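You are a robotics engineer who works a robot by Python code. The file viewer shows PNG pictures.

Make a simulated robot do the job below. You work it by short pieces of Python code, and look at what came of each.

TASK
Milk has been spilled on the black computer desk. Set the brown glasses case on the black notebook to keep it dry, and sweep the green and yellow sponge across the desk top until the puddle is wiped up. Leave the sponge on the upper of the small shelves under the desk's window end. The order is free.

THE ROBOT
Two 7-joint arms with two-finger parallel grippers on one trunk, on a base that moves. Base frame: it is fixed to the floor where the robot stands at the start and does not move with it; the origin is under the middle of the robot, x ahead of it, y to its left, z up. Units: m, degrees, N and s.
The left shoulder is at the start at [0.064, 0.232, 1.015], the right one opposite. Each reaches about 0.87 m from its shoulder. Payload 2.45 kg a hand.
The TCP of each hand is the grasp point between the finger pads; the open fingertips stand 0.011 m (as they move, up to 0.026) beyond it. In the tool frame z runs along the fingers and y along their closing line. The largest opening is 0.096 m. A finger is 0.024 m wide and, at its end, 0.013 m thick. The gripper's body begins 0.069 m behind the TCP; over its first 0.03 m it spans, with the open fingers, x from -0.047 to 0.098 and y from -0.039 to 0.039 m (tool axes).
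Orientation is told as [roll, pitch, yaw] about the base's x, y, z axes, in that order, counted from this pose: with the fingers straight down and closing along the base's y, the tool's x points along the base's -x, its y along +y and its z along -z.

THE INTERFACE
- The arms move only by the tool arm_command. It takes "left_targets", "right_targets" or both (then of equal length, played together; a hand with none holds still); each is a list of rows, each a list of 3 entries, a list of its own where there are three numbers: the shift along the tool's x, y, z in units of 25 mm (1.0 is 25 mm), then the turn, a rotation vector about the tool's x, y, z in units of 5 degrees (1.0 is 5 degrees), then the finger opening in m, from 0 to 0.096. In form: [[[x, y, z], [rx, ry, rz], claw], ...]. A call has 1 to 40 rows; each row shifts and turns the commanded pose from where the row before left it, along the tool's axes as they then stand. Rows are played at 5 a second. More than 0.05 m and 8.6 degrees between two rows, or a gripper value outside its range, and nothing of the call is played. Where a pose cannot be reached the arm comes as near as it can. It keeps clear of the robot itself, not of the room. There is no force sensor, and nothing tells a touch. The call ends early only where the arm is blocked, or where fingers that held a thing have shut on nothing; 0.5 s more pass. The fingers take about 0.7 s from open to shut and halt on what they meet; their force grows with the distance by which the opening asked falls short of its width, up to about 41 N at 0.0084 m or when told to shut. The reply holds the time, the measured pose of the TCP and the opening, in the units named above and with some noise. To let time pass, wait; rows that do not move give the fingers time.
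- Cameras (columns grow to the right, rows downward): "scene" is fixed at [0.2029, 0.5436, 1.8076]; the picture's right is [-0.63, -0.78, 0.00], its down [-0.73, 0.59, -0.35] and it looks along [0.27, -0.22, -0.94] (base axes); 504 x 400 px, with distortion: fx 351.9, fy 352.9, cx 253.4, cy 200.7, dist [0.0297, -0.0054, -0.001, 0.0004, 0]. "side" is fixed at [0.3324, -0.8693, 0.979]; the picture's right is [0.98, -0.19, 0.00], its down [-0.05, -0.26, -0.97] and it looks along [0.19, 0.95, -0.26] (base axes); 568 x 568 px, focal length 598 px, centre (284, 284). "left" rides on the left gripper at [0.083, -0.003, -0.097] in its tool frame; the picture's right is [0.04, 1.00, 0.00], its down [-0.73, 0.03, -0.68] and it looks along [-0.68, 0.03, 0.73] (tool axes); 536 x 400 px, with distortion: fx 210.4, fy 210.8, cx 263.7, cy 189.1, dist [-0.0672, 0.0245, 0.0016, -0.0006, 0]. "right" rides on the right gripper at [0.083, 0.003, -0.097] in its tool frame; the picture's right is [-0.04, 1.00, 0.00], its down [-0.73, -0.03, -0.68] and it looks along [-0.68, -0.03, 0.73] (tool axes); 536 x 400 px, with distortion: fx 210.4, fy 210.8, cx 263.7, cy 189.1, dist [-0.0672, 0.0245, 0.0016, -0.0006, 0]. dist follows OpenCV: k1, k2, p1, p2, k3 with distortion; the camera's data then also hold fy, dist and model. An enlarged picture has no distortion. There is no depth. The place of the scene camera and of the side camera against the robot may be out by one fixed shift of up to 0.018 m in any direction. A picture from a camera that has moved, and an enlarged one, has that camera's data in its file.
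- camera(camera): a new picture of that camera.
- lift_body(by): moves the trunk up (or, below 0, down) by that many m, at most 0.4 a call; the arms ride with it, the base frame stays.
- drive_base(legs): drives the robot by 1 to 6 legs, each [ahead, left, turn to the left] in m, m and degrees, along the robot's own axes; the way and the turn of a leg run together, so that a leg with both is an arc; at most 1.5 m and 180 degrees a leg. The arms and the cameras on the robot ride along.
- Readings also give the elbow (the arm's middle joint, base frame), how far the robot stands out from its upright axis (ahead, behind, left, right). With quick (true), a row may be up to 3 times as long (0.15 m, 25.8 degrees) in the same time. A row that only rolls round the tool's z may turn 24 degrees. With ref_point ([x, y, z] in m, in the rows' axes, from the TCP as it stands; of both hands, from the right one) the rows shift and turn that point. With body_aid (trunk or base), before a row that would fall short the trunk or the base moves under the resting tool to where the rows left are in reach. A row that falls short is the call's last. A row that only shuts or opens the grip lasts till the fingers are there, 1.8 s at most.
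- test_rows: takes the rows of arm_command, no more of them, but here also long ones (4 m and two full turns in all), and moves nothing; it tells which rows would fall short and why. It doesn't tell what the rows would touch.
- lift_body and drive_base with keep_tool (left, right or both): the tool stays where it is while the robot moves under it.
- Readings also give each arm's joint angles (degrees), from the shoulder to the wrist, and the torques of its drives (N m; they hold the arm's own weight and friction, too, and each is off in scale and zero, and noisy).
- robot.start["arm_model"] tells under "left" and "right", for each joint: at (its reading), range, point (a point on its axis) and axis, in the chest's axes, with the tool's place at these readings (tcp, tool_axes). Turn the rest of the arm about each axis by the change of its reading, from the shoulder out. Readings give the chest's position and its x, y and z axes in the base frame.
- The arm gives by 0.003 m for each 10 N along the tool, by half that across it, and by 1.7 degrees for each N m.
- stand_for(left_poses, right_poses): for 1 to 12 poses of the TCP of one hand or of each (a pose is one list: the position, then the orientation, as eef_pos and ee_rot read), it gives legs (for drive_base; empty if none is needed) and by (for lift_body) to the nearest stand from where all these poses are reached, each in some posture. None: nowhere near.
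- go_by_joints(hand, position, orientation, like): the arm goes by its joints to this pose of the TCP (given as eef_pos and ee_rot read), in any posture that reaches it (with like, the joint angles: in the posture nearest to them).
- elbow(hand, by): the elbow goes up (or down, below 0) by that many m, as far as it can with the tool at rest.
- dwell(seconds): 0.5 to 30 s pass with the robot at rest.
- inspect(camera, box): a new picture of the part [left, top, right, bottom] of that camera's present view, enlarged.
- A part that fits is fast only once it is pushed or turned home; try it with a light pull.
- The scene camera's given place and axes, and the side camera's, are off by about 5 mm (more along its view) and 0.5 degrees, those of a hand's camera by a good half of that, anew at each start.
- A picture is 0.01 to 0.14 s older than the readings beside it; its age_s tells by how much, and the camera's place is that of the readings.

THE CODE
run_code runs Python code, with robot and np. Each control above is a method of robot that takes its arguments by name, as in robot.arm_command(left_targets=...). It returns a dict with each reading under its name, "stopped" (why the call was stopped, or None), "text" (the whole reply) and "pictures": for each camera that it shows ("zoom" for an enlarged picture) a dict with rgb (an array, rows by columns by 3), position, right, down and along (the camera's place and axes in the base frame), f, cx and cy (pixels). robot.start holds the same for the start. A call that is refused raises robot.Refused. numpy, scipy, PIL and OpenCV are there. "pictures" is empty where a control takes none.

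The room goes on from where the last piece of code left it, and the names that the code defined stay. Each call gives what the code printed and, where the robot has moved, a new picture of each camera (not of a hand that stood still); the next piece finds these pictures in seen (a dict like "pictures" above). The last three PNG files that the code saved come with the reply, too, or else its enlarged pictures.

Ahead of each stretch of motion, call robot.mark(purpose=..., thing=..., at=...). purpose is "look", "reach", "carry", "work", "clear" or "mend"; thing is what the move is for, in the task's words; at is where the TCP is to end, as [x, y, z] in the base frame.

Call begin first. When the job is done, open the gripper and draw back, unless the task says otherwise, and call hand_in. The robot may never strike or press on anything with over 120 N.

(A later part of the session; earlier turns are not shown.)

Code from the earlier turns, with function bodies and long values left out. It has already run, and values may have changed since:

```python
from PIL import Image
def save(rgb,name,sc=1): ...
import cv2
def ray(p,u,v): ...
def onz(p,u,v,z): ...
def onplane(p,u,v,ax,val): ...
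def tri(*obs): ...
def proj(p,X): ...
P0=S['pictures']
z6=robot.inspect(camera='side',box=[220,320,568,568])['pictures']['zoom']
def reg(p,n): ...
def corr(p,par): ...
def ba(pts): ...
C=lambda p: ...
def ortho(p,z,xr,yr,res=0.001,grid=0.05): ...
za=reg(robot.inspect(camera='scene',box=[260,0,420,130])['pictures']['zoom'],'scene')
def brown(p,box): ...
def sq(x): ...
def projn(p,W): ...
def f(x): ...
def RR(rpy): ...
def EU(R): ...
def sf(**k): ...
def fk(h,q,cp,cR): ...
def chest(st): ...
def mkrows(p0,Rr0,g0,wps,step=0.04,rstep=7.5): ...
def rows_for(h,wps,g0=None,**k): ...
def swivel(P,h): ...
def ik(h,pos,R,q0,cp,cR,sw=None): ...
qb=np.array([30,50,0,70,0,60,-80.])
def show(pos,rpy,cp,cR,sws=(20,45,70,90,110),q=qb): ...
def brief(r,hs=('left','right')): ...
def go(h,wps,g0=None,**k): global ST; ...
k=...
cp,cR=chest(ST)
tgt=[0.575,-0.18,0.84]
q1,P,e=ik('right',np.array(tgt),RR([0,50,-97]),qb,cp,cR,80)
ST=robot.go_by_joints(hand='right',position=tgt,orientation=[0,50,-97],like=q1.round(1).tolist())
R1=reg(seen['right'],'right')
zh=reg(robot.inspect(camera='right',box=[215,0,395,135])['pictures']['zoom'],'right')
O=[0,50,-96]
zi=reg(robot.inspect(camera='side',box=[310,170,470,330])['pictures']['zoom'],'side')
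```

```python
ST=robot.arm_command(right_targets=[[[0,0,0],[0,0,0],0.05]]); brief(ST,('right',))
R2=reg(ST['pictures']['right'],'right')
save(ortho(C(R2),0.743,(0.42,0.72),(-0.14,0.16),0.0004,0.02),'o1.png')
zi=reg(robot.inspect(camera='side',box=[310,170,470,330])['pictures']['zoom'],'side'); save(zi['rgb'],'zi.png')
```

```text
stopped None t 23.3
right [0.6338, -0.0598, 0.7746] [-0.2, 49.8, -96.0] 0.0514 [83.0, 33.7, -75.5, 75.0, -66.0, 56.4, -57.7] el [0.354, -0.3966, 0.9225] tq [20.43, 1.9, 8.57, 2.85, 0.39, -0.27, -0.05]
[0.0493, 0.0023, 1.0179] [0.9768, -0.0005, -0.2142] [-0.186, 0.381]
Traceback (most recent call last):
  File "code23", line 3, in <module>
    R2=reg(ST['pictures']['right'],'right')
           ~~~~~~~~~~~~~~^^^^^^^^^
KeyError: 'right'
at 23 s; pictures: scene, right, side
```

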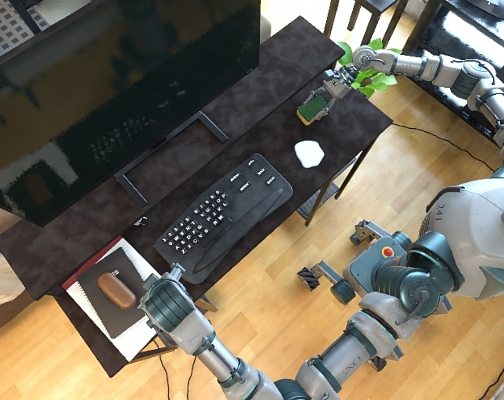

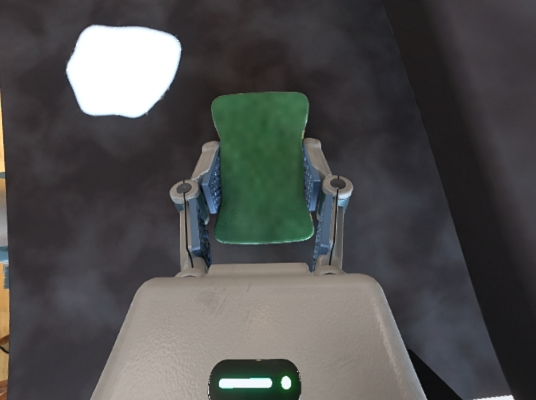

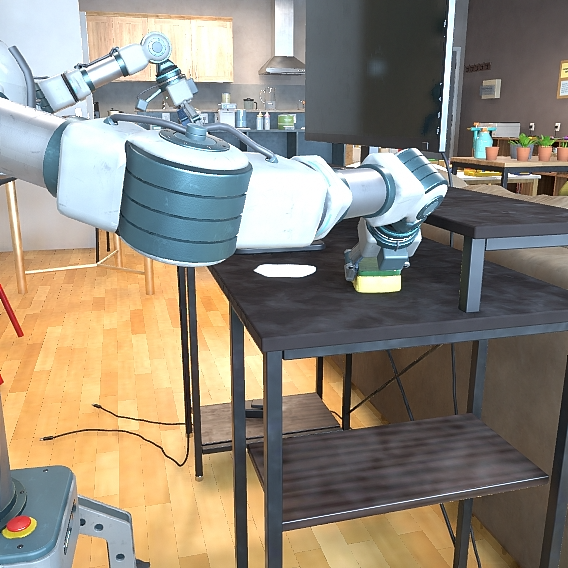

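```python
R2=reg(seen['right'],'right')
save(ortho(C(R2),0.743,(0.42,0.72),(-0.14,0.16),0.0004,0.02),'o1.png')
zi=reg(robot.inspect(camera='side',box=[325,210,425,310])['pictures']['zoom'],'side'); save(zi['rgb'],'zi.png')
zj=reg(robot.inspect(camera='scene',box=[275,70,375,180])['pictures']['zoom'],'scene'); save(zj['rgb'],'zj.png',1.5)
```

```text
at 23 s; pictures: o1.png, zi.png, zj.png
```

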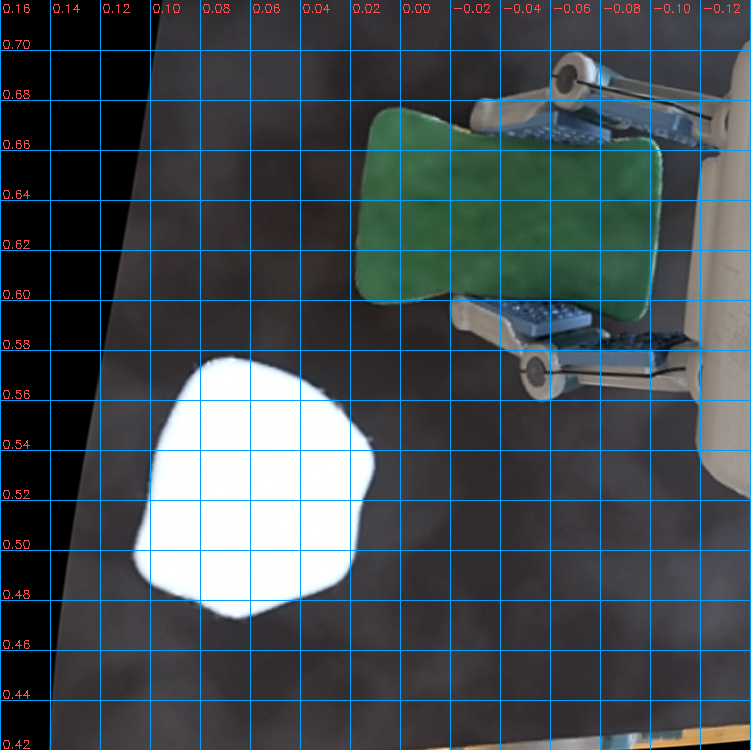

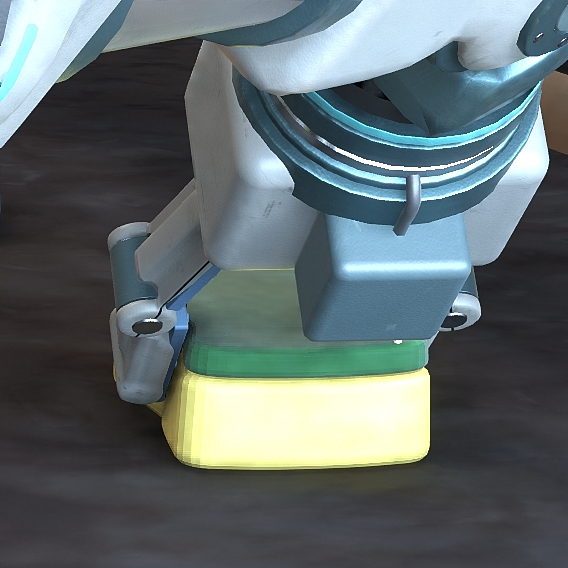

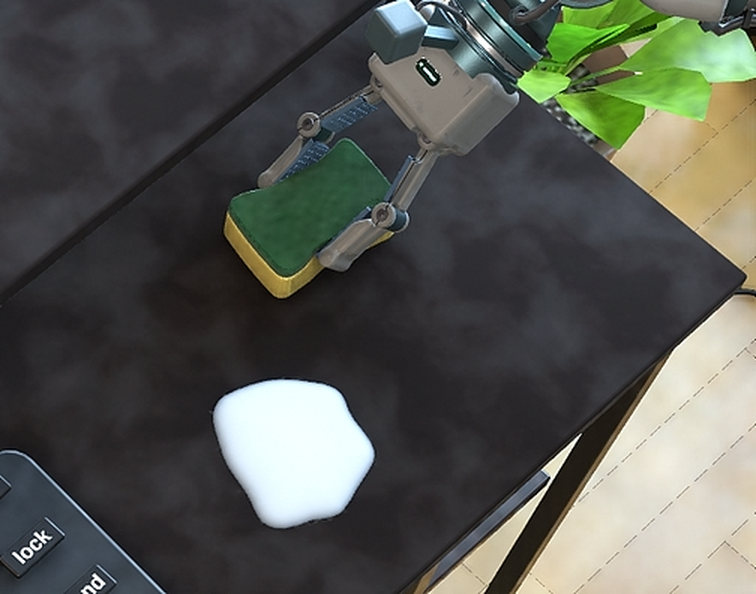

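```python
CP=np.array([0.635,-0.061,0.7725]); CRo=RR([-0.1,49.95,-96]); G=0.05
def goc(wps,**k):
    global ST,CP,CRo
    rows=mkrows(CP,CRo,wps[0][2],wps,**k)
    ST=robot.arm_command(right_targets=rows); print(len(rows),'rows'); brief(ST,('right',))
    if ST['stopped'] is None: CP=np.array(wps[-1][0],float); CRo=RR(wps[-1][1])
    else: print(ST['text'])
robot.mark(purpose='work',thing='puddle of milk',at=[0.552,0.068,0.7715])
zw=0.7715
goc([([0.585,-0.055,0.7725],O,G,0.025),([0.562,-0.042,zw],O,G,0.027),([0.552,-0.022,zw],O,G,0.024),([0.552,0.068,zw],O,G,0.015)])
zj=reg(robot.inspect(camera='scene',box=[265,95,385,205])['pictures']['zoom'],'scene')
```

```text
11 rows
stopped None t 25.9
right [0.5518, 0.0674, 0.773] [-0.2, 49.7, -96.0] 0.0514 [84.8, 27.4, -83.9, 92.3, -82.9, 42.7, -30.0] el [0.3675, -0.3624, 0.9242] tq [19.35, 1.19, 8.8, 3.46, 0.14, -0.67, 0.02]
[0.0495, 0.0015, 1.019] [0.9772, -0.0007, -0.2123] [-0.186, 0.381]
at 26 s; pictures: scene, right, side, 066_zoom.png
```

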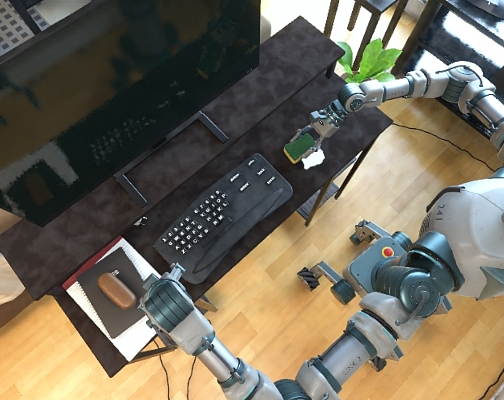

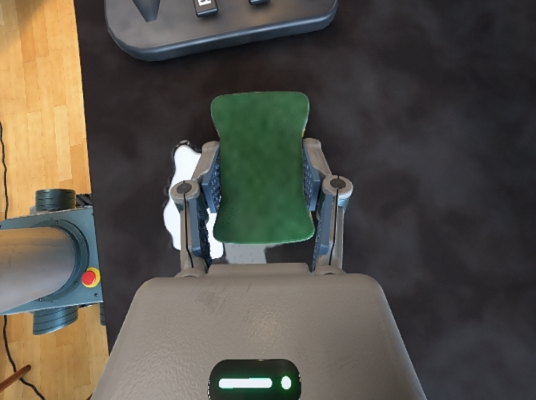

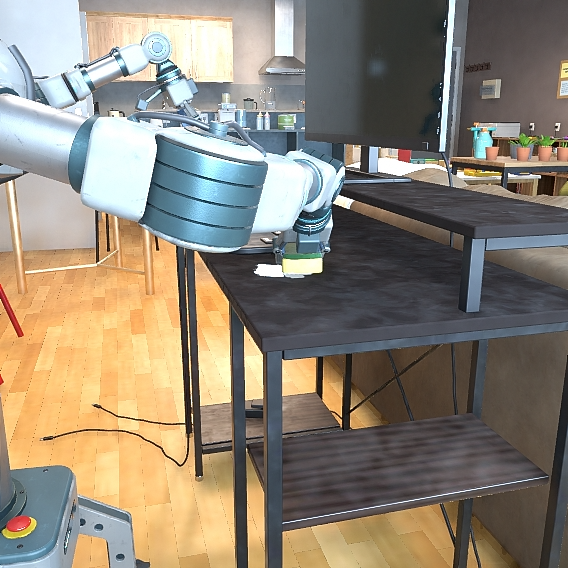

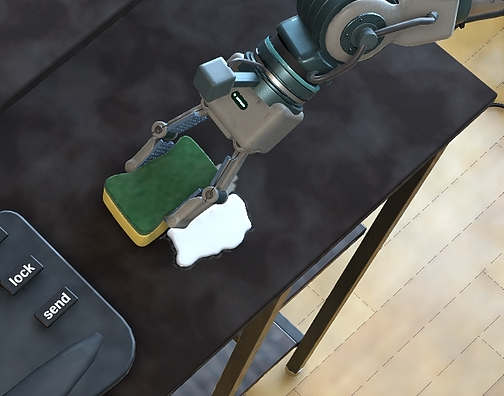

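```python
print('keyboard edge',onz(C(reg(seen['right'],'right')),230,50,0.743),onz(C(seen['right']),150,61,0.743))
robot.mark(purpose='work',thing='puddle of milk',at=[0.505,-0.055,0.771])
zw=0.771
goc([([0.549,0.085,zw],O,G),([0.535,0.097,zw],O,G),([0.515,0.097,zw],O,G),([0.499,0.086,zw],O,G),([0.495,0.07,zw],O,G),([0.495,-0.04,zw],O,G,0.014),([0.505,-0.055,zw],O,G)])
zj=reg(robot.inspect(camera='scene',box=[265,95,385,205])['pictures']['zoom'],'scene')
```

```text
keyboard edge [0.5395 0.186  0.743 ] [0.4704 0.1875 0.743 ]
14 rows
stopped None t 29.1
right [0.5022, -0.0532, 0.7726] [0.1, 50.2, -96.0] 0.0514 [81.7, 49.0, -82.4, 109.0, -77.2, 42.6, -37.7] el [0.2952, -0.4701, 0.9326] tq [16.39, 4.45, 8.59, 1.42, -0.26, -0.15, 0.0]
[0.0458, 0.0028, 1.017] [0.977, -0.0005, -0.2132] [-0.186, 0.381]
at 29 s; pictures: scene, right, side, 069_zoom.png
```

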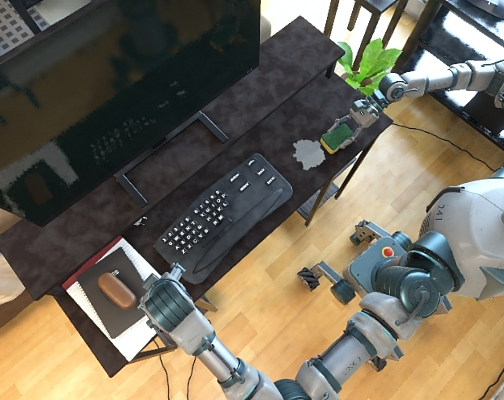

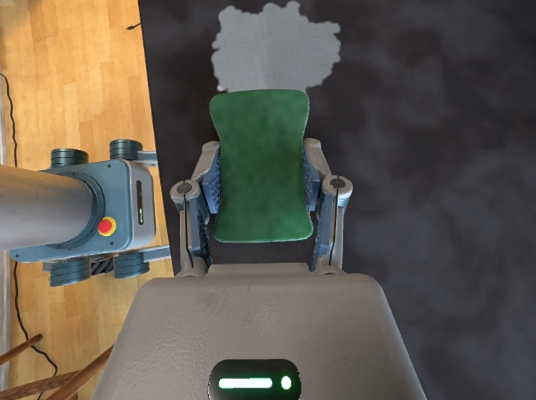

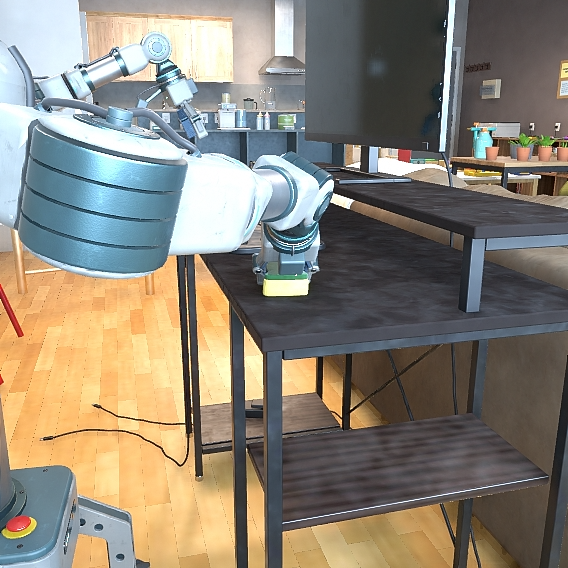

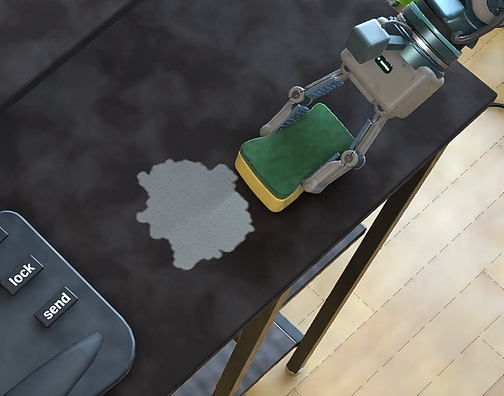

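```python
save(ortho(C(reg(seen['right'],'right')),0.743,(0.42,0.64),(-0.04,0.16),0.0004,0.02),'o1.png')
robot.mark(purpose='work',thing='puddle of milk',at=[0.505,-0.055,0.7705])
zw=0.7705
def loop(zw,xa=0.555,xb=0.495,st=0.015):
    return [([0.525,-0.058,zw],O,G),([xa-0.011,-0.048,zw],O,G),([xa,-0.03,zw],O,G),([xa,0.075,zw],O,G,st),([xa-0.004,0.092,zw],O,G),([0.536,0.104,zw],O,G),([0.515,0.104,zw],O,G),([xb+0.004,0.092,zw],O,G),([xb,0.075,zw],O,G),([xb,-0.04,zw],O,G,st),([0.505,-0.055,zw],O,G)]
goc(loop(zw))
zj=reg(robot.inspect(camera='scene',box=[265,95,385,205])['pictures']['zoom'],'scene'); save(zj['rgb'],'zj.png')
```

```text
24 rows
stopped None t 34.4
right [0.5019, -0.0527, 0.7724] [0.1, 50.2, -95.9] 0.0514 [83.9, 49.1, -85.4, 109.0, -75.8, 41.0, -38.2] el [0.3038, -0.4703, 0.939] tq [15.99, 4.24, 8.71, 1.22, -0.19, -0.17, -0.08]
[0.0456, 0.0029, 1.0174] [0.9771, -0.0005, -0.2127] [-0.186, 0.381]
at 34 s; pictures: scene, side, o1.png, zj.png
```

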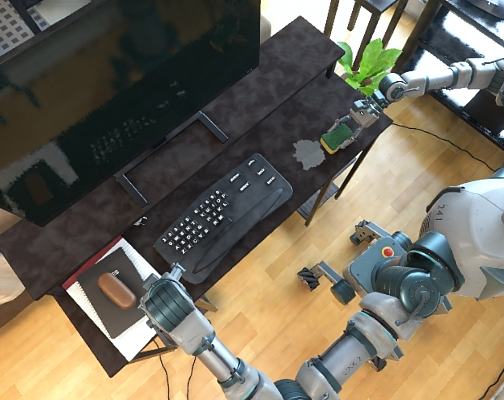

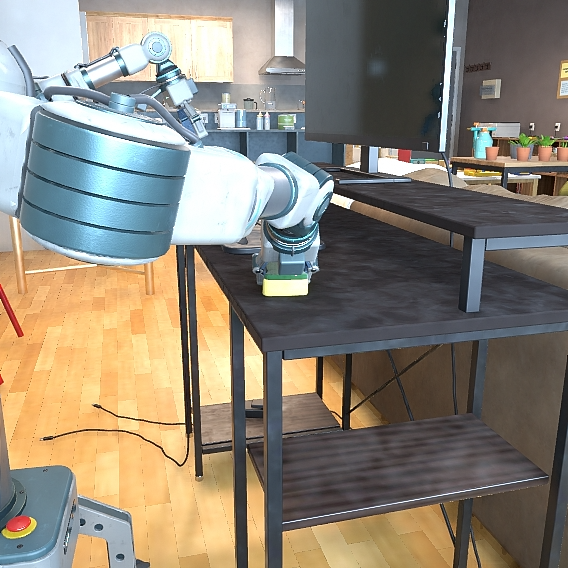

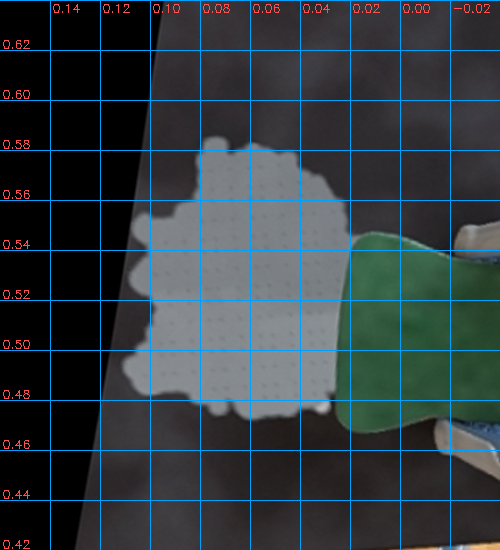

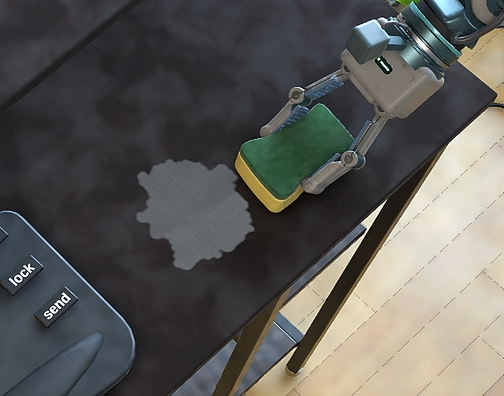

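```python
def film(z):
    im=z['rgb'].astype(float).mean(2); return [round(im[v-6:v+6,u-6:u+6].mean(),1) for u,v in ((180,190),(215,235),(120,170),(215,290))]
print(film(zj))
robot.mark(purpose='work',thing='puddle of milk',at=[0.505,-0.055,0.7692])
goc(loop(0.7692,0.556,0.496))
zj=reg(robot.inspect(camera='scene',box=[265,95,385,205])['pictures']['zoom'],'scene'); print(film(zj))
zi=reg(robot.inspect(camera='side',box=[235,220,335,320])['pictures']['zoom'],'side')
```

```text
[np.float64(99.6), np.float64(104.0), np.float64(42.1), np.float64(46.4)]
24 rows
stopped None t 39.5
right [0.5019, -0.0533, 0.7721] [0.1, 50.2, -95.9] 0.0514 [86.4, 49.3, -88.5, 109.0, -74.1, 39.3, -39.1] el [0.3038, -0.4735, 0.9502] tq [16.49, 4.01, 8.35, 1.07, -0.25, -0.13, -0.01]
[0.0457, 0.0028, 1.0174] [0.9771, -0.0005, -0.2127] [-0.186, 0.381]
[np.float64(80.0), np.float64(80.2), np.float64(42.0), np.float64(46.6)]
at 40 s; pictures: scene, side, 075_zoom.png, 076_zoom.png
```

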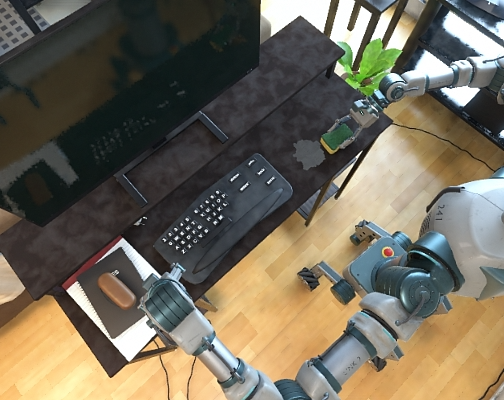

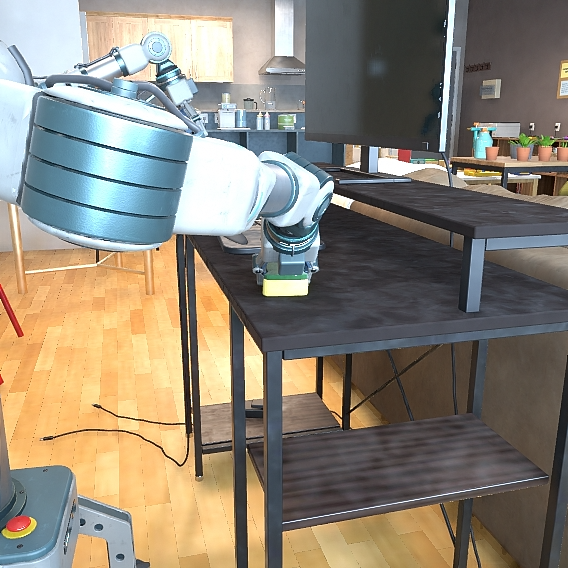

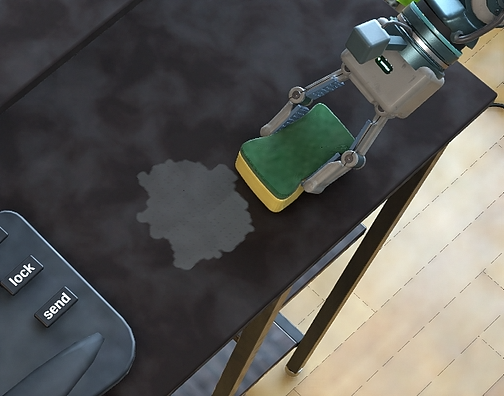

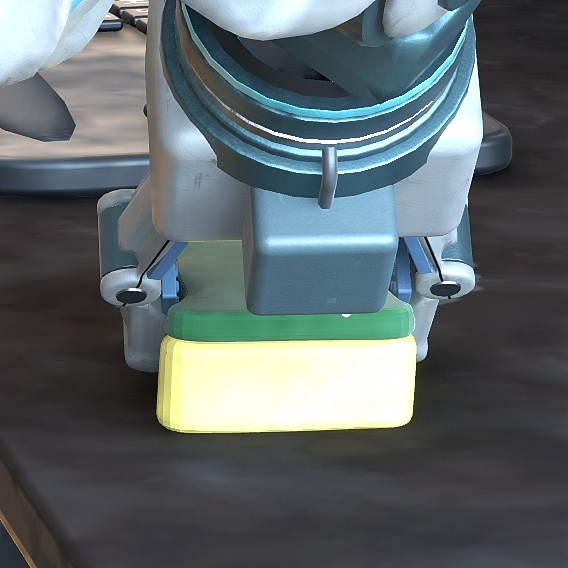

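```python
robot.mark(purpose='work',thing='puddle of milk',at=[0.505,-0.055,0.7685])
goc(loop(0.7685,0.556,0.496,st=0.0125))
zj=reg(robot.inspect(camera='scene',box=[265,95,385,205])['pictures']['zoom'],'scene'); print(film(zj))
```

```text
28 rows
stopped None t 45.5
right [0.5023, -0.0538, 0.7721] [0.0, 50.2, -96.0] 0.0514 [88.3, 49.2, -91.1, 108.9, -72.7, 37.9, -39.8] el [0.3042, -0.4704, 0.9581] tq [16.35, 3.85, 8.27, 0.85, -0.27, -0.08, -0.02]
[0.0457, 0.0029, 1.0172] [0.9771, -0.0005, -0.2129] [-0.186, 0.381]
[np.float64(64.3), np.float64(58.7), np.float64(42.1), np.float64(46.1)]
at 46 s; pictures: scene, side, 079_zoom.png
```

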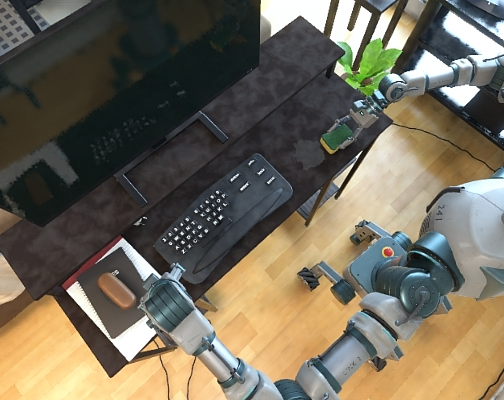

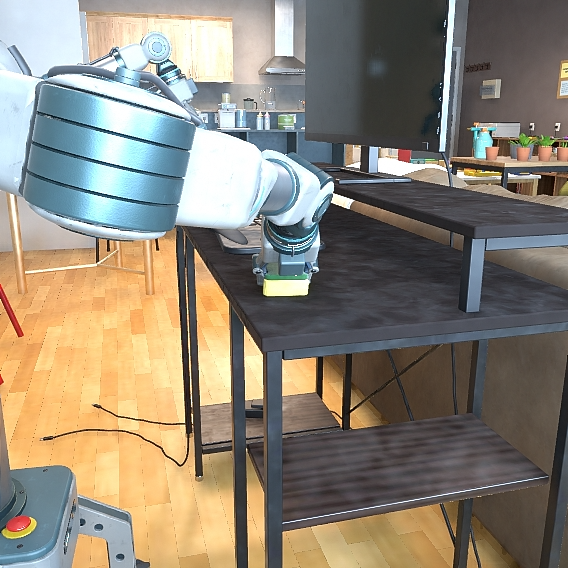

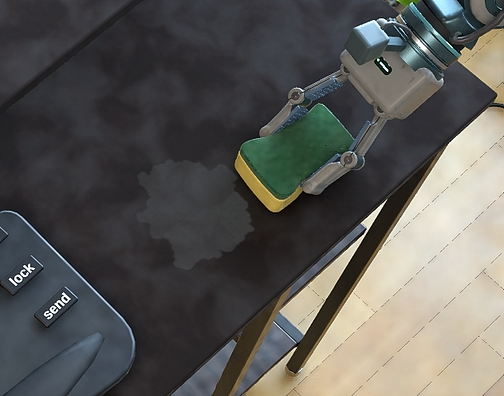

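```python
robot.mark(purpose='work',thing='puddle of milk',at=[0.505,-0.055,0.7685])
goc(loop(0.7685,0.555,0.497,st=0.0125))
zj=reg(robot.inspect(camera='scene',box=[265,95,385,205])['pictures']['zoom'],'scene'); print(film(zj))
save(np.clip(zj['rgb'].astype(float)*2.6,0,255),'zj.png',1.5)
```

```text
28 rows
stopped None t 51.5
right [0.5037, -0.0545, 0.772] [0.0, 50.3, -96.0] 0.0514 [90.2, 49.2, -93.7, 108.7, -70.9, 36.5, -41.0] el [0.3069, -0.4722, 0.9628] tq [15.88, 4.13, 7.86, 0.44, -0.4, 0.09, -0.05]
[0.048, 0.0032, 1.018] [0.9773, -0.0005, -0.2119] [-0.186, 0.381]
[np.float64(54.6), np.float64(47.6), np.float64(42.1), np.float64(46.1)]
at 52 s; pictures: scene, side, zj.png
```

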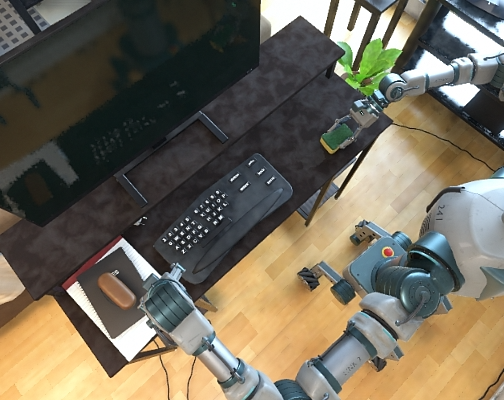

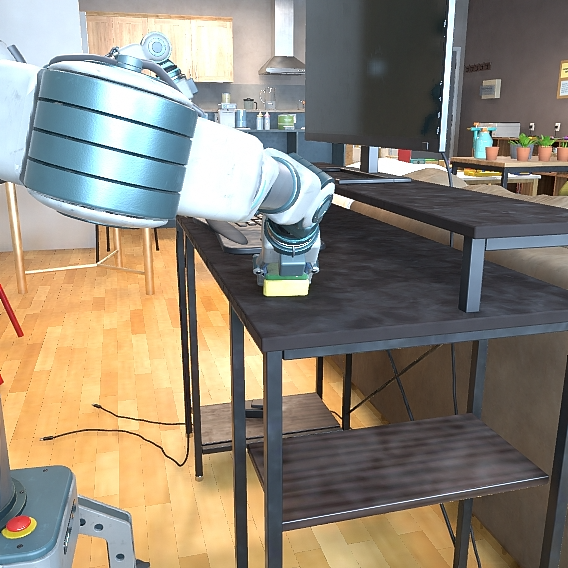

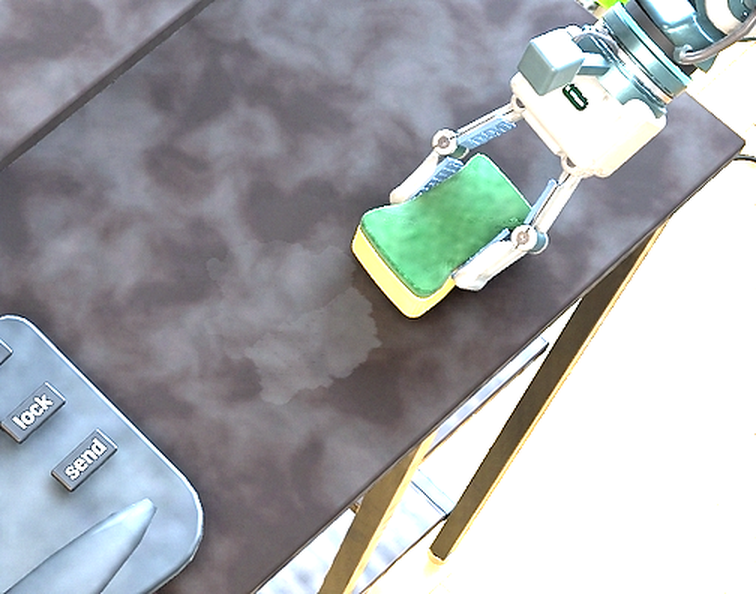

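```python
zprev=zj
robot.mark(purpose='work',thing='puddle of milk',at=[0.555,-0.065,0.7685])
zw=0.7685
goc([([0.498,-0.04,zw],O,G),([0.498,0.075,zw],O,G,0.0105),([0.501,0.092,zw],O,G),([0.515,0.104,zw],O,G),([0.536,0.104,zw],O,G),([0.551,0.092,zw],O,G),([0.555,0.075,zw],O,G),([0.555,-0.065,zw],O,G,0.012)])
zj=reg(robot.inspect(camera='scene',box=[265,95,385,205])['pictures']['zoom'],'scene'); print(film(zj))
save(np.clip(zj['rgb'].astype(float)*2.6,0,255),'zj.png',1.5)
zk=robot.inspect(camera='right',box=[120,0,360,170])['pictures']['zoom']; save(np.clip(zk['rgb'].astype(float)*2.6,0,255),'zk.png',1.5)
```

```text
29 rows
stopped None t 57.7
right [0.5516, -0.0657, 0.7724] [0.2, 50.3, -95.9] 0.0514 [87.4, 45.5, -88.0, 97.4, -65.4, 42.9, -49.5] el [0.317, -0.4543, 0.9521] tq [16.9, 4.37, 8.12, 1.04, -0.11, 0.23, -0.05]
[0.0483, 0.0032, 1.018] [0.9772, -0.0004, -0.2122] [-0.186, 0.381]
[np.float64(47.2), np.float64(49.1), np.float64(40.1), np.float64(48.5)]
at 58 s; pictures: scene, right, side, zj.png, zk.png
```

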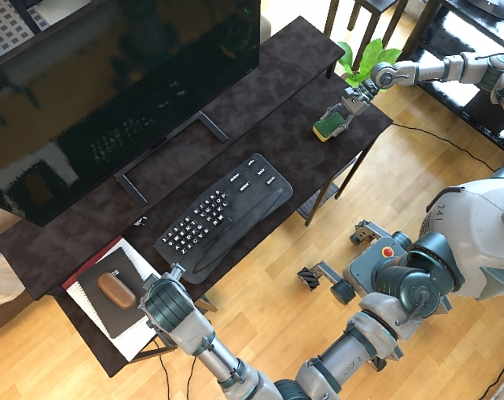

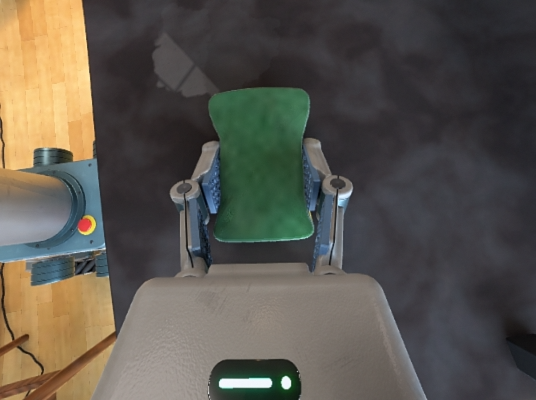

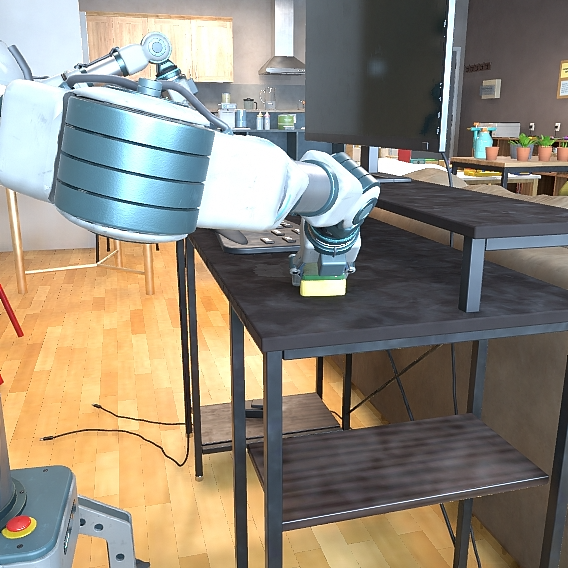

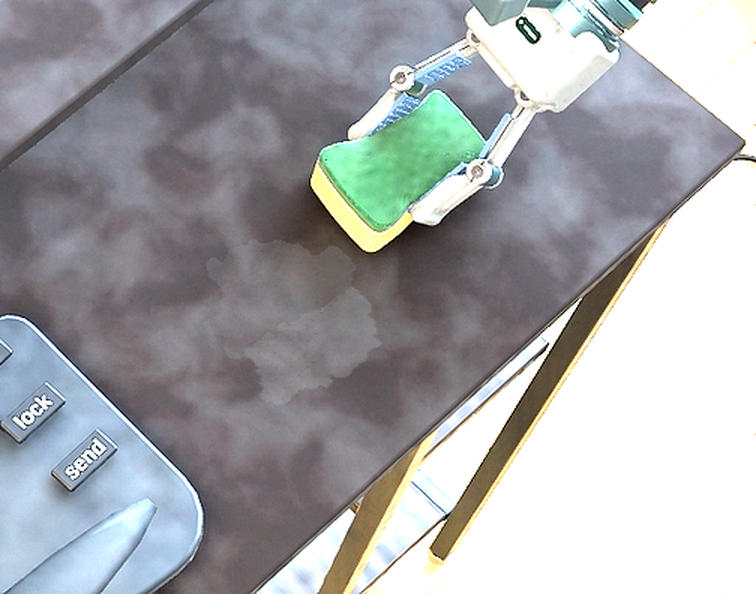

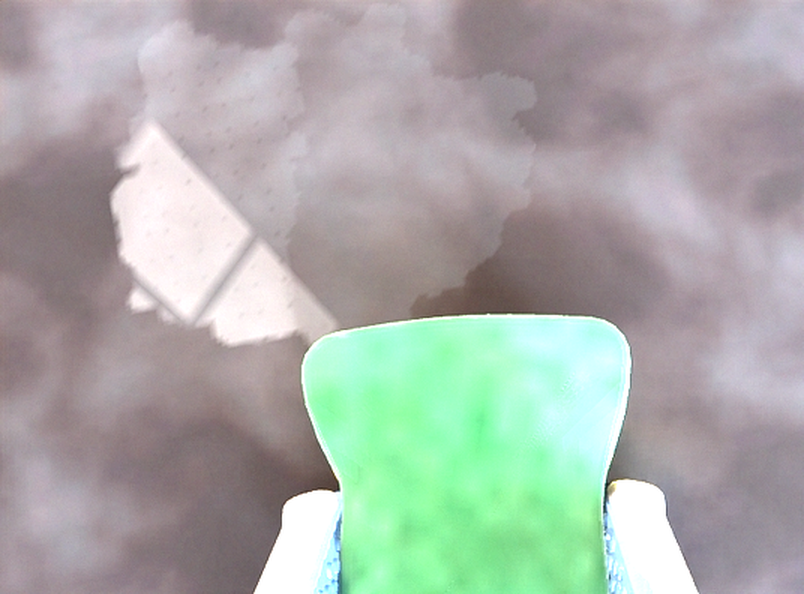

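```python
zprev=zj; zkprev=zk
ST=robot.dwell(seconds=5)
zj=reg(robot.inspect(camera='scene',box=[265,95,385,205])['pictures']['zoom'],'scene'); print(film(zprev),film(zj))
zk=robot.inspect(camera='right',box=[120,0,360,170])['pictures']['zoom']
for z in (zkprev,zk):
    im=z['rgb'].astype(float).mean(2); print([round(im[v-6:v+6,u-6:u+6].mean(),1) for u,v in ((115,160),(160,70),(270,110),(40,150),(420,100))])
save(np.clip(zj['rgb'].astype(float)*2.6,0,255),'zj.png',1.5); save(np.clip(zk['rgb'].astype(float)*2.6,0,255),'zk.png',1.5)
```

```text
[np.float64(47.2), np.float64(49.1), np.float64(40.1), np.float64(48.5)] [np.float64(47.2), np.float64(49.0), np.float64(40.2), np.float64(48.4)]
[np.float64(94.8), np.float64(76.3), np.float64(69.0), np.float64(47.5), np.float64(64.3)]
[np.float64(102.1), np.float64(82.1), np.float64(74.4), np.float64(51.3), np.float64(69.5)]
at 63 s; pictures: scene, side, zj.png, zk.png
```

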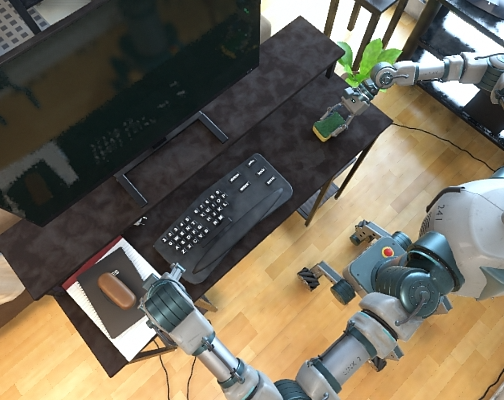

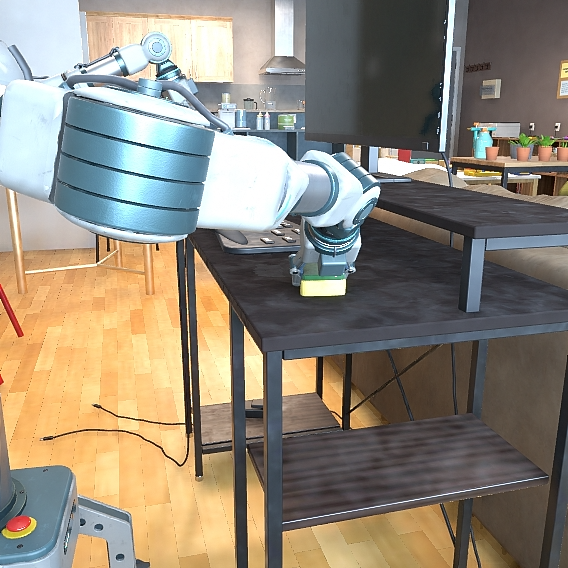

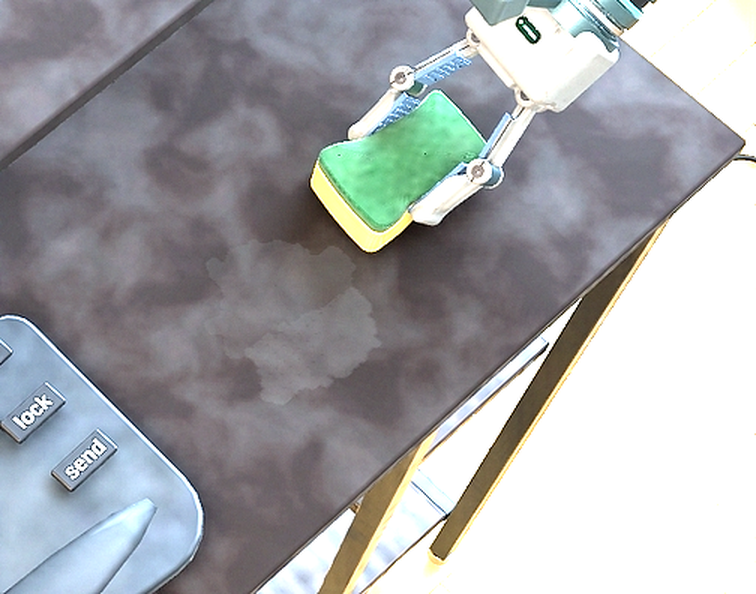

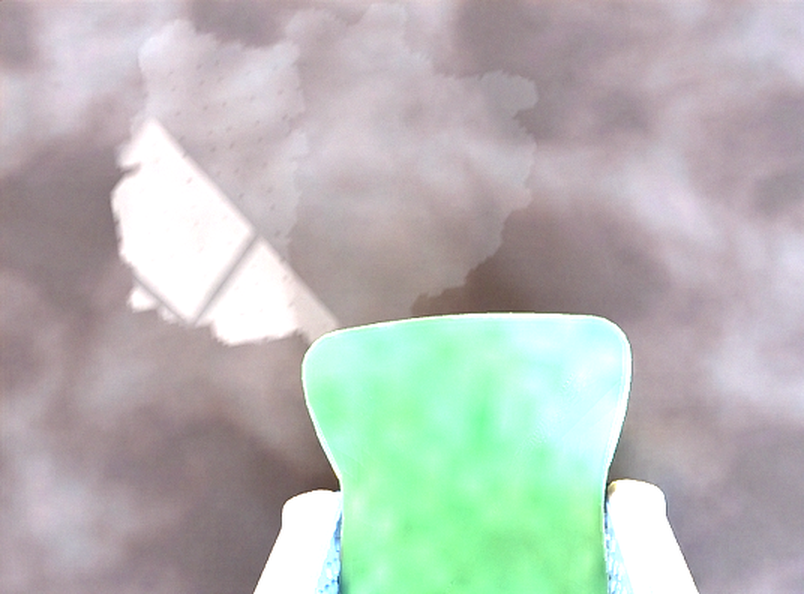

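```python
import glob
fs=sorted(glob.glob('*_zoom.png')); print(fs)
ims={f:np.array(Image.open(f).convert('RGB')).astype(float).mean(2) for f in fs if int(f[:3])>=69}
ims={f:i for f,i in ims.items() if i.shape==zj['rgb'].shape[:2]}
i0=ims['069_zoom.png']; m=np.zeros(i0.shape,np.uint8); m[150:275,130:256]=i0[150:275,130:256]>95
n,lab=cv2.connectedComponents(cv2.morphologyEx(m,cv2.MORPH_OPEN,np.ones((3,3)))); m=(lab==lab[210,195]).astype(np.uint8)
k=lambda r: cv2.getStructuringElement(cv2.MORPH_ELLIPSE,(2*r+1,2*r+1))
inn=(cv2.erode(m,k(2))-cv2.erode(m,k(4)))>0; out=(cv2.dilate(m,k(4))-cv2.dilate(m,k(2)))>0
vv,uu=np.mgrid[:m.shape[0],:m.shape[1]]
near=(vv>232)&(uu>172); far=(vv<215)&(uu<205)
for f,i in ims.items(): print(f,[(round(i[inn&r].mean(),1),round(i[out&r].mean(),1),round(i[inn&r].mean()-i[out&r].mean(),1)) for r in (far,near)])
save(np.concatenate([np.clip((i[140:290,120:270]-25)*(255/(max(i[190:240,170:220].max(),70)-20)),0,255) for i in ims.values()],1),'seq.png',1.8)
```

```text
[]
Traceback (most recent call last):
  File "code33", line 6, in <module>
    i0=ims['069_zoom.png']; m=np.zeros(i0.shape,np.uint8); m[150:275,130:256]=i0[150:275,130:256]>95
       ~~~^^^^^^^^^^^^^^^^
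KeyError: '069_zoom.png'
at 63 s; pictures: none, as the robot has not moved
```

```python
pr=C(P0['right']); r1=C(R1); sa=C(za)
tipsS=[(490,252),(750,233),(882,311),(838,395),(853,508),(785,558),(690,590),(540,390),(540,485)]
tipsR=[(270,170),(254,150),(180,122),(208,132),(195,180),(222,195),(236,193),(240,171),(172,154)]
for a in tipsS:
    for b in tipsR:
        x,e=tri((sa,a[0]/2,a[1]/2),(pr,*b))
        if e[0]<0.006 and 0.1<x[2]<0.8: print(a,b,x,e,proj(r1,x).round(0))
print('leg near edge',[onplane(C(z6),102,v,1,-0.24).round(3) for v in (240,400,560)])
print('desk end',onz(r1,200,266,0.743),onz(r1,335,234,0.743),onz(r1,460,205,0.743))
```

```text
(490, 252) (222, 195) [ 1.009  -0.6493  0.3775] [0.0033, 0.0033] [459. 360.]
(838, 395) (270, 170) [ 0.5861 -0.4239  0.7493] [0.0057, 0.0057] [317. 450.]
(838, 395) (240, 171) [ 0.6196 -0.4905  0.6881] [0.0059, 0.0059] [343. 451.]
(853, 508) (180, 122) [ 0.671  -0.7725  0.2942] [0.0007, 0.0007] [330. 402.]
(540, 485) (270, 170) [ 0.7568 -0.4188  0.517 ] [0.0014, 0.0014] [373. 306.]
leg near edge [array([ 0.46 , -0.24 ,  0.696]), array([ 0.461, -0.24 ,  0.566]), array([ 0.461, -0.24 ,  0.423])]
desk end [ 0.4958 -0.2449  0.743 ] [ 0.6403 -0.2332  0.743 ] [ 0.7812 -0.2245  0.743 ]
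at 63 s; pictures: none, as the robot has not moved
```

```python
print(tri((r1,391,260),(pr,270,170)))
O2=[0,50,-89]
WP=[([0.556,-0.072,0.788],O,G),([0.56,-0.10,0.803],O,G),([0.573,-0.31,0.803],O2,G,0.043),([0.575,-0.335,0.798],O2,G)]
print(robot.test_rows(right_targets=mkrows(CP,CRo,G,WP))['text'])
robot.mark(purpose='carry',thing='green and yellow sponge',at=[0.58,-0.115,0.494])
goc(WP)
zj2=reg(robot.inspect(camera='scene',box=[265,95,385,205])['pictures']['zoom'],'scene'); print(film(zj2))
save(np.clip(zj2['rgb'].astype(float)*2.6,0,255),'zj.png',1.5)
```

```text
(array([ 0.9573, -0.4139,  0.2535]), [0.0043, 0.0043])
every row is in reach
8 rows
stopped None t 64.8
right [0.5735, -0.3374, 0.7983] [-0.2, 50.0, -89.3] 0.0512 [85.2, 59.6, -77.0, 69.0, -47.1, 80.9, -88.6] el [0.256, -0.5142, 0.9642] tq [19.02, 5.26, 9.27, 2.06, 0.85, -0.05, 0.02]
[0.048, 0.002, 1.0177] [0.977, -0.0003, -0.2135] [-0.186, 0.381]
[np.float64(58.1), np.float64(57.0), np.float64(42.0), np.float64(54.8)]
at 65 s; pictures: scene, right, side, zj.png
```

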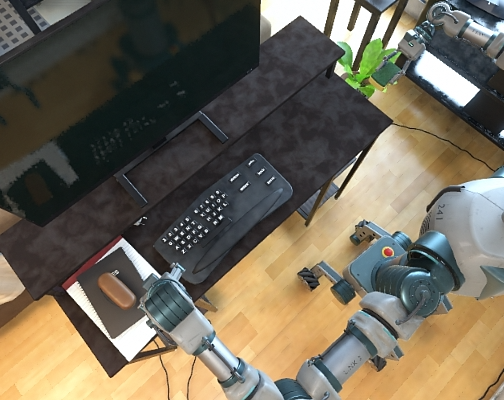

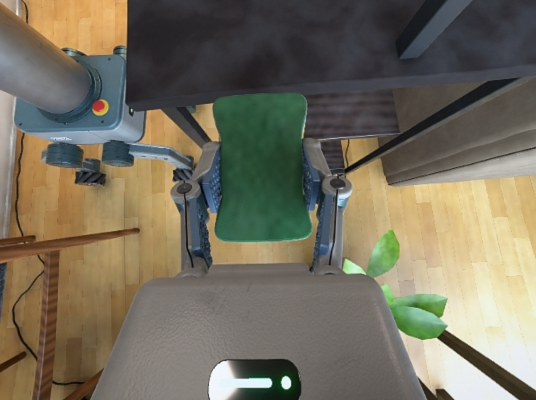

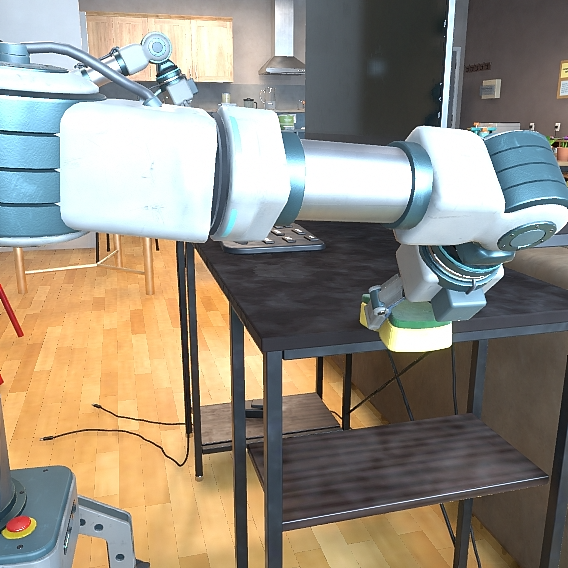

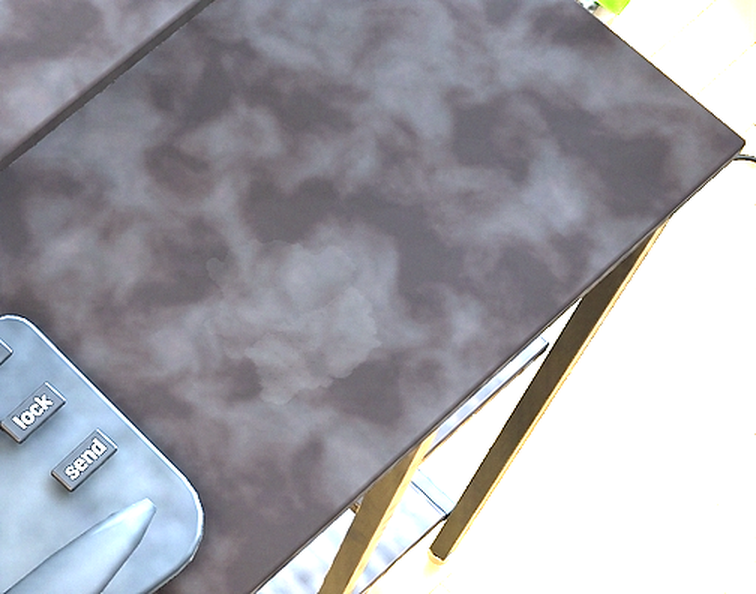

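```python
cp,cR=chest(ST); ql=np.array(ST['left_joint angles']); qr=np.array(ST['right_joint angles'])
Pl,Rl=fk('left',ql,cp,cR); print('swivels',swivel(Pl,'left'),swivel(fk('right',qr,cp,cR)[0],'right'))
for dz in (0.1,0.14,0.18):
    q,P,e=ik('left',Pl[7],Rl,ql,cp-[0,0,dz],cR,swivel(Pl,'left')); print(dz,q.round(0),P[3].round(3),round(e,3))
def segd(a,b,c,d):
    A=np.linspace(a,b,40)[:,None];B=np.linspace(c,d,120)[None]; return np.linalg.norm(A-B,axis=2).min().round(3)
def clear(P): return dict(leg=segd(P[3],P[5],[.46,-.245,0],[.46,-.245,.74]),edge=segd(P[3],P[5],[.432,-.25,.715],[.9,-.22,.715]),upper=segd(P[1],P[3],[.432,-.25,.74],[.40,.2,.74]))
for dz in (0.12,0.15,0.18):
  for sw in (60,80,100):
    q,P,e=ik('right',np.array([0.58,-0.12,0.493]),RR(O2),qr,cp-[0,0,dz],cR,sw); print(dz,sw,q.round(0),P[3].round(3),round(e,3),clear(P))
r3=C(reg(seen['right'],'right'))
print('shelf far corner',tri((r3,399,132),(C(z6),537,417)),'edge',onz(r3,320,138,0.462),onz(r3,399,132,0.462),'desk edge',onz(r3,140,108,0.743),onz(r3,400,88,0.743))
```

```text
swivels 70.16465698985202 86.8078872474276
0.1 [ 170.   88. -118.   83.   84. -105.    4.] [0.091 0.577 0.944] 0.011
0.14 [ 170.   83. -116.   78.   86. -107.    3.] [0.101 0.572 0.933] 0.012
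0.18 [ 170.   77. -114.   71.   87. -110.    1.] [0.113 0.564 0.924] 0.013
0.12 60 [ 56.  31. -52.  66. -79.  68. -80.] [ 0.289 -0.385  0.686] 0.0 {'leg': np.float64(0.073), 'edge': np.float64(0.095), 'upper': np.float64(0.204)}
0.12 80 [ 67.  35. -75.  66. -61.  57. -85.] [ 0.31  -0.405  0.73 ] 0.0 {'leg': np.float64(0.082), 'edge': np.float64(0.091), 'upper': np.float64(0.197)}
0.12 100 [ 80.  36. -99.  66. -39.  48. -94.] [ 0.334 -0.407  0.777] 0.0 {'leg': np.float64(0.086), 'edge': np.float64(0.084), 'upper': np.float64(0.189)}
0.15 60 [ 57.  33. -51.  71. -80.  69. -76.] [ 0.289 -0.395  0.664] 0.0 {'leg': np.float64(0.076), 'edge': np.float64(0.097), 'upper': np.float64(0.216)}
0.15 80 [ 69.  38. -75.  71. -62.  57. -80.] [ 0.31  -0.417  0.713] 0.0 {'leg': np.float64(0.085), 'edge': np.float64(0.094), 'upper': np.float64(0.208)}
0.15 100 [  83.   38. -100.   71.  -40.   48.  -90.] [ 0.334 -0.419  0.765] 0.0 {'leg': np.float64(0.089), 'edge': np.float64(0.088), 'upper': np.float64(0.197)}
0.18 60 [ 58.  34. -50.  75. -80.  70. -72.] [ 0.291 -0.404  0.643] 0.0 {'leg': np.float64(0.079), 'edge': np.float64(0.097), 'upper': np.float64(0.227)}
0.18 80 [ 71.  40. -74.  75. -62.  58. -77.] [ 0.31  -0.426  0.696] 0.0 {'leg': np.float64(0.088), 'edge': np.float64(0.096), 'upper': np.float64(0.217)}
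0.18 100 [  86.   40. -100.   75.  -41.   48.  -86.] [ 0.333 -0.429  0.753] 0.0 {'leg': np.float64(0.092), 'edge': np.float64(0.091), 'upper': np.float64(0.204)}
shelf far corner (array([ 0.8877, -0.1691,  0.454 ]), [0.0038, 0.0038]) edge [ 0.6932 -0.1846  0.462 ] [ 0.8783 -0.1715  0.462 ] desk edge [ 0.4532 -0.2553  0.743 ] [ 0.7014 -0.2415  0.743 ]
at 65 s; pictures: none, as the robot has not moved
```

```python
robot.mark(purpose='carry',thing='green and yellow sponge',at=[0.59,-0.115,0.494])
ST=robot.lift_body(by=-0.12); brief(ST)
CP=np.array(ST['right_eef_pos']); CRo=RR(ST['right_ee_rot'])
O3=[0,50,-87]
WP=[([0.58,-0.328,0.585],O3,G,0.035),([0.583,-0.305,0.54],O3,G,0.027),([0.585,-0.275,0.524],O3,G),([0.586,-0.225,0.52],O3,G,0.025)]
t=robot.test_rows(right_targets=mkrows(CP,CRo,G,WP+[([0.59,-0.115,0.51],O3,G),([0.59,-0.115,0.488],O3,G)]))['text']; print(t)
if ST['stopped'] is None and 'every row' in t and abs(CP[1]+0.337)<0.015:
    goc(WP); brief(ST,('left',))
```

```text
stopped None t 66.9
left [0.4188, 0.6514, 0.8399] [-0.1, -24.7, 12.2] 0.086 [82.7, 112.0, -47.4, 98.2, 101.7, -75.4, 4.0] el [0.025, 0.5584, 0.9658] tq [3.4, 10.15, 8.75, -1.54, 0.01, 0.65, -0.09]
right [0.5735, -0.3369, 0.6795] [-0.1, 49.9, -89.3] 0.0512 [74.1, 62.3, -43.3, 81.6, -59.9, 86.3, -78.9] el [0.257, -0.5263, 0.7898] tq [16.62, 9.87, 9.25, 3.23, 0.86, -0.07, -0.07]
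[0.0936, 0.0004, 0.8986] [0.905, -0.0003, -0.4253] [-0.066, 0.501]
every row is in reach
9 rows
stopped None t 69.1
right [0.5854, -0.2243, 0.5183] [0.1, 49.9, -86.5] 0.0512 [65.6, 46.1, -49.7, 75.7, -70.7, 72.5, -85.3] el [0.2896, -0.4614, 0.7099] tq [17.8, 9.07, 8.79, 4.83, 0.88, -0.12, -0.02]
[0.0934, 0.0021, 0.8981] [0.9045, -0.0007, -0.4266] [-0.066, 0.501]
stopped None t 69.1
left [0.4194, 0.6517, 0.8382] [-0.1, -24.6, 12.2] 0.086 [82.7, 111.9, -47.4, 98.2, 101.7, -75.4, 4.1] el [0.0279, 0.5579, 0.9652] tq [3.88, 11.64, 8.72, -1.17, 0.08, 0.63, -0.1]
[0.0934, 0.0021, 0.8981] [0.9045, -0.0007, -0.4266] [-0.066, 0.501]
at 69 s; pictures: scene, right, left, side
```

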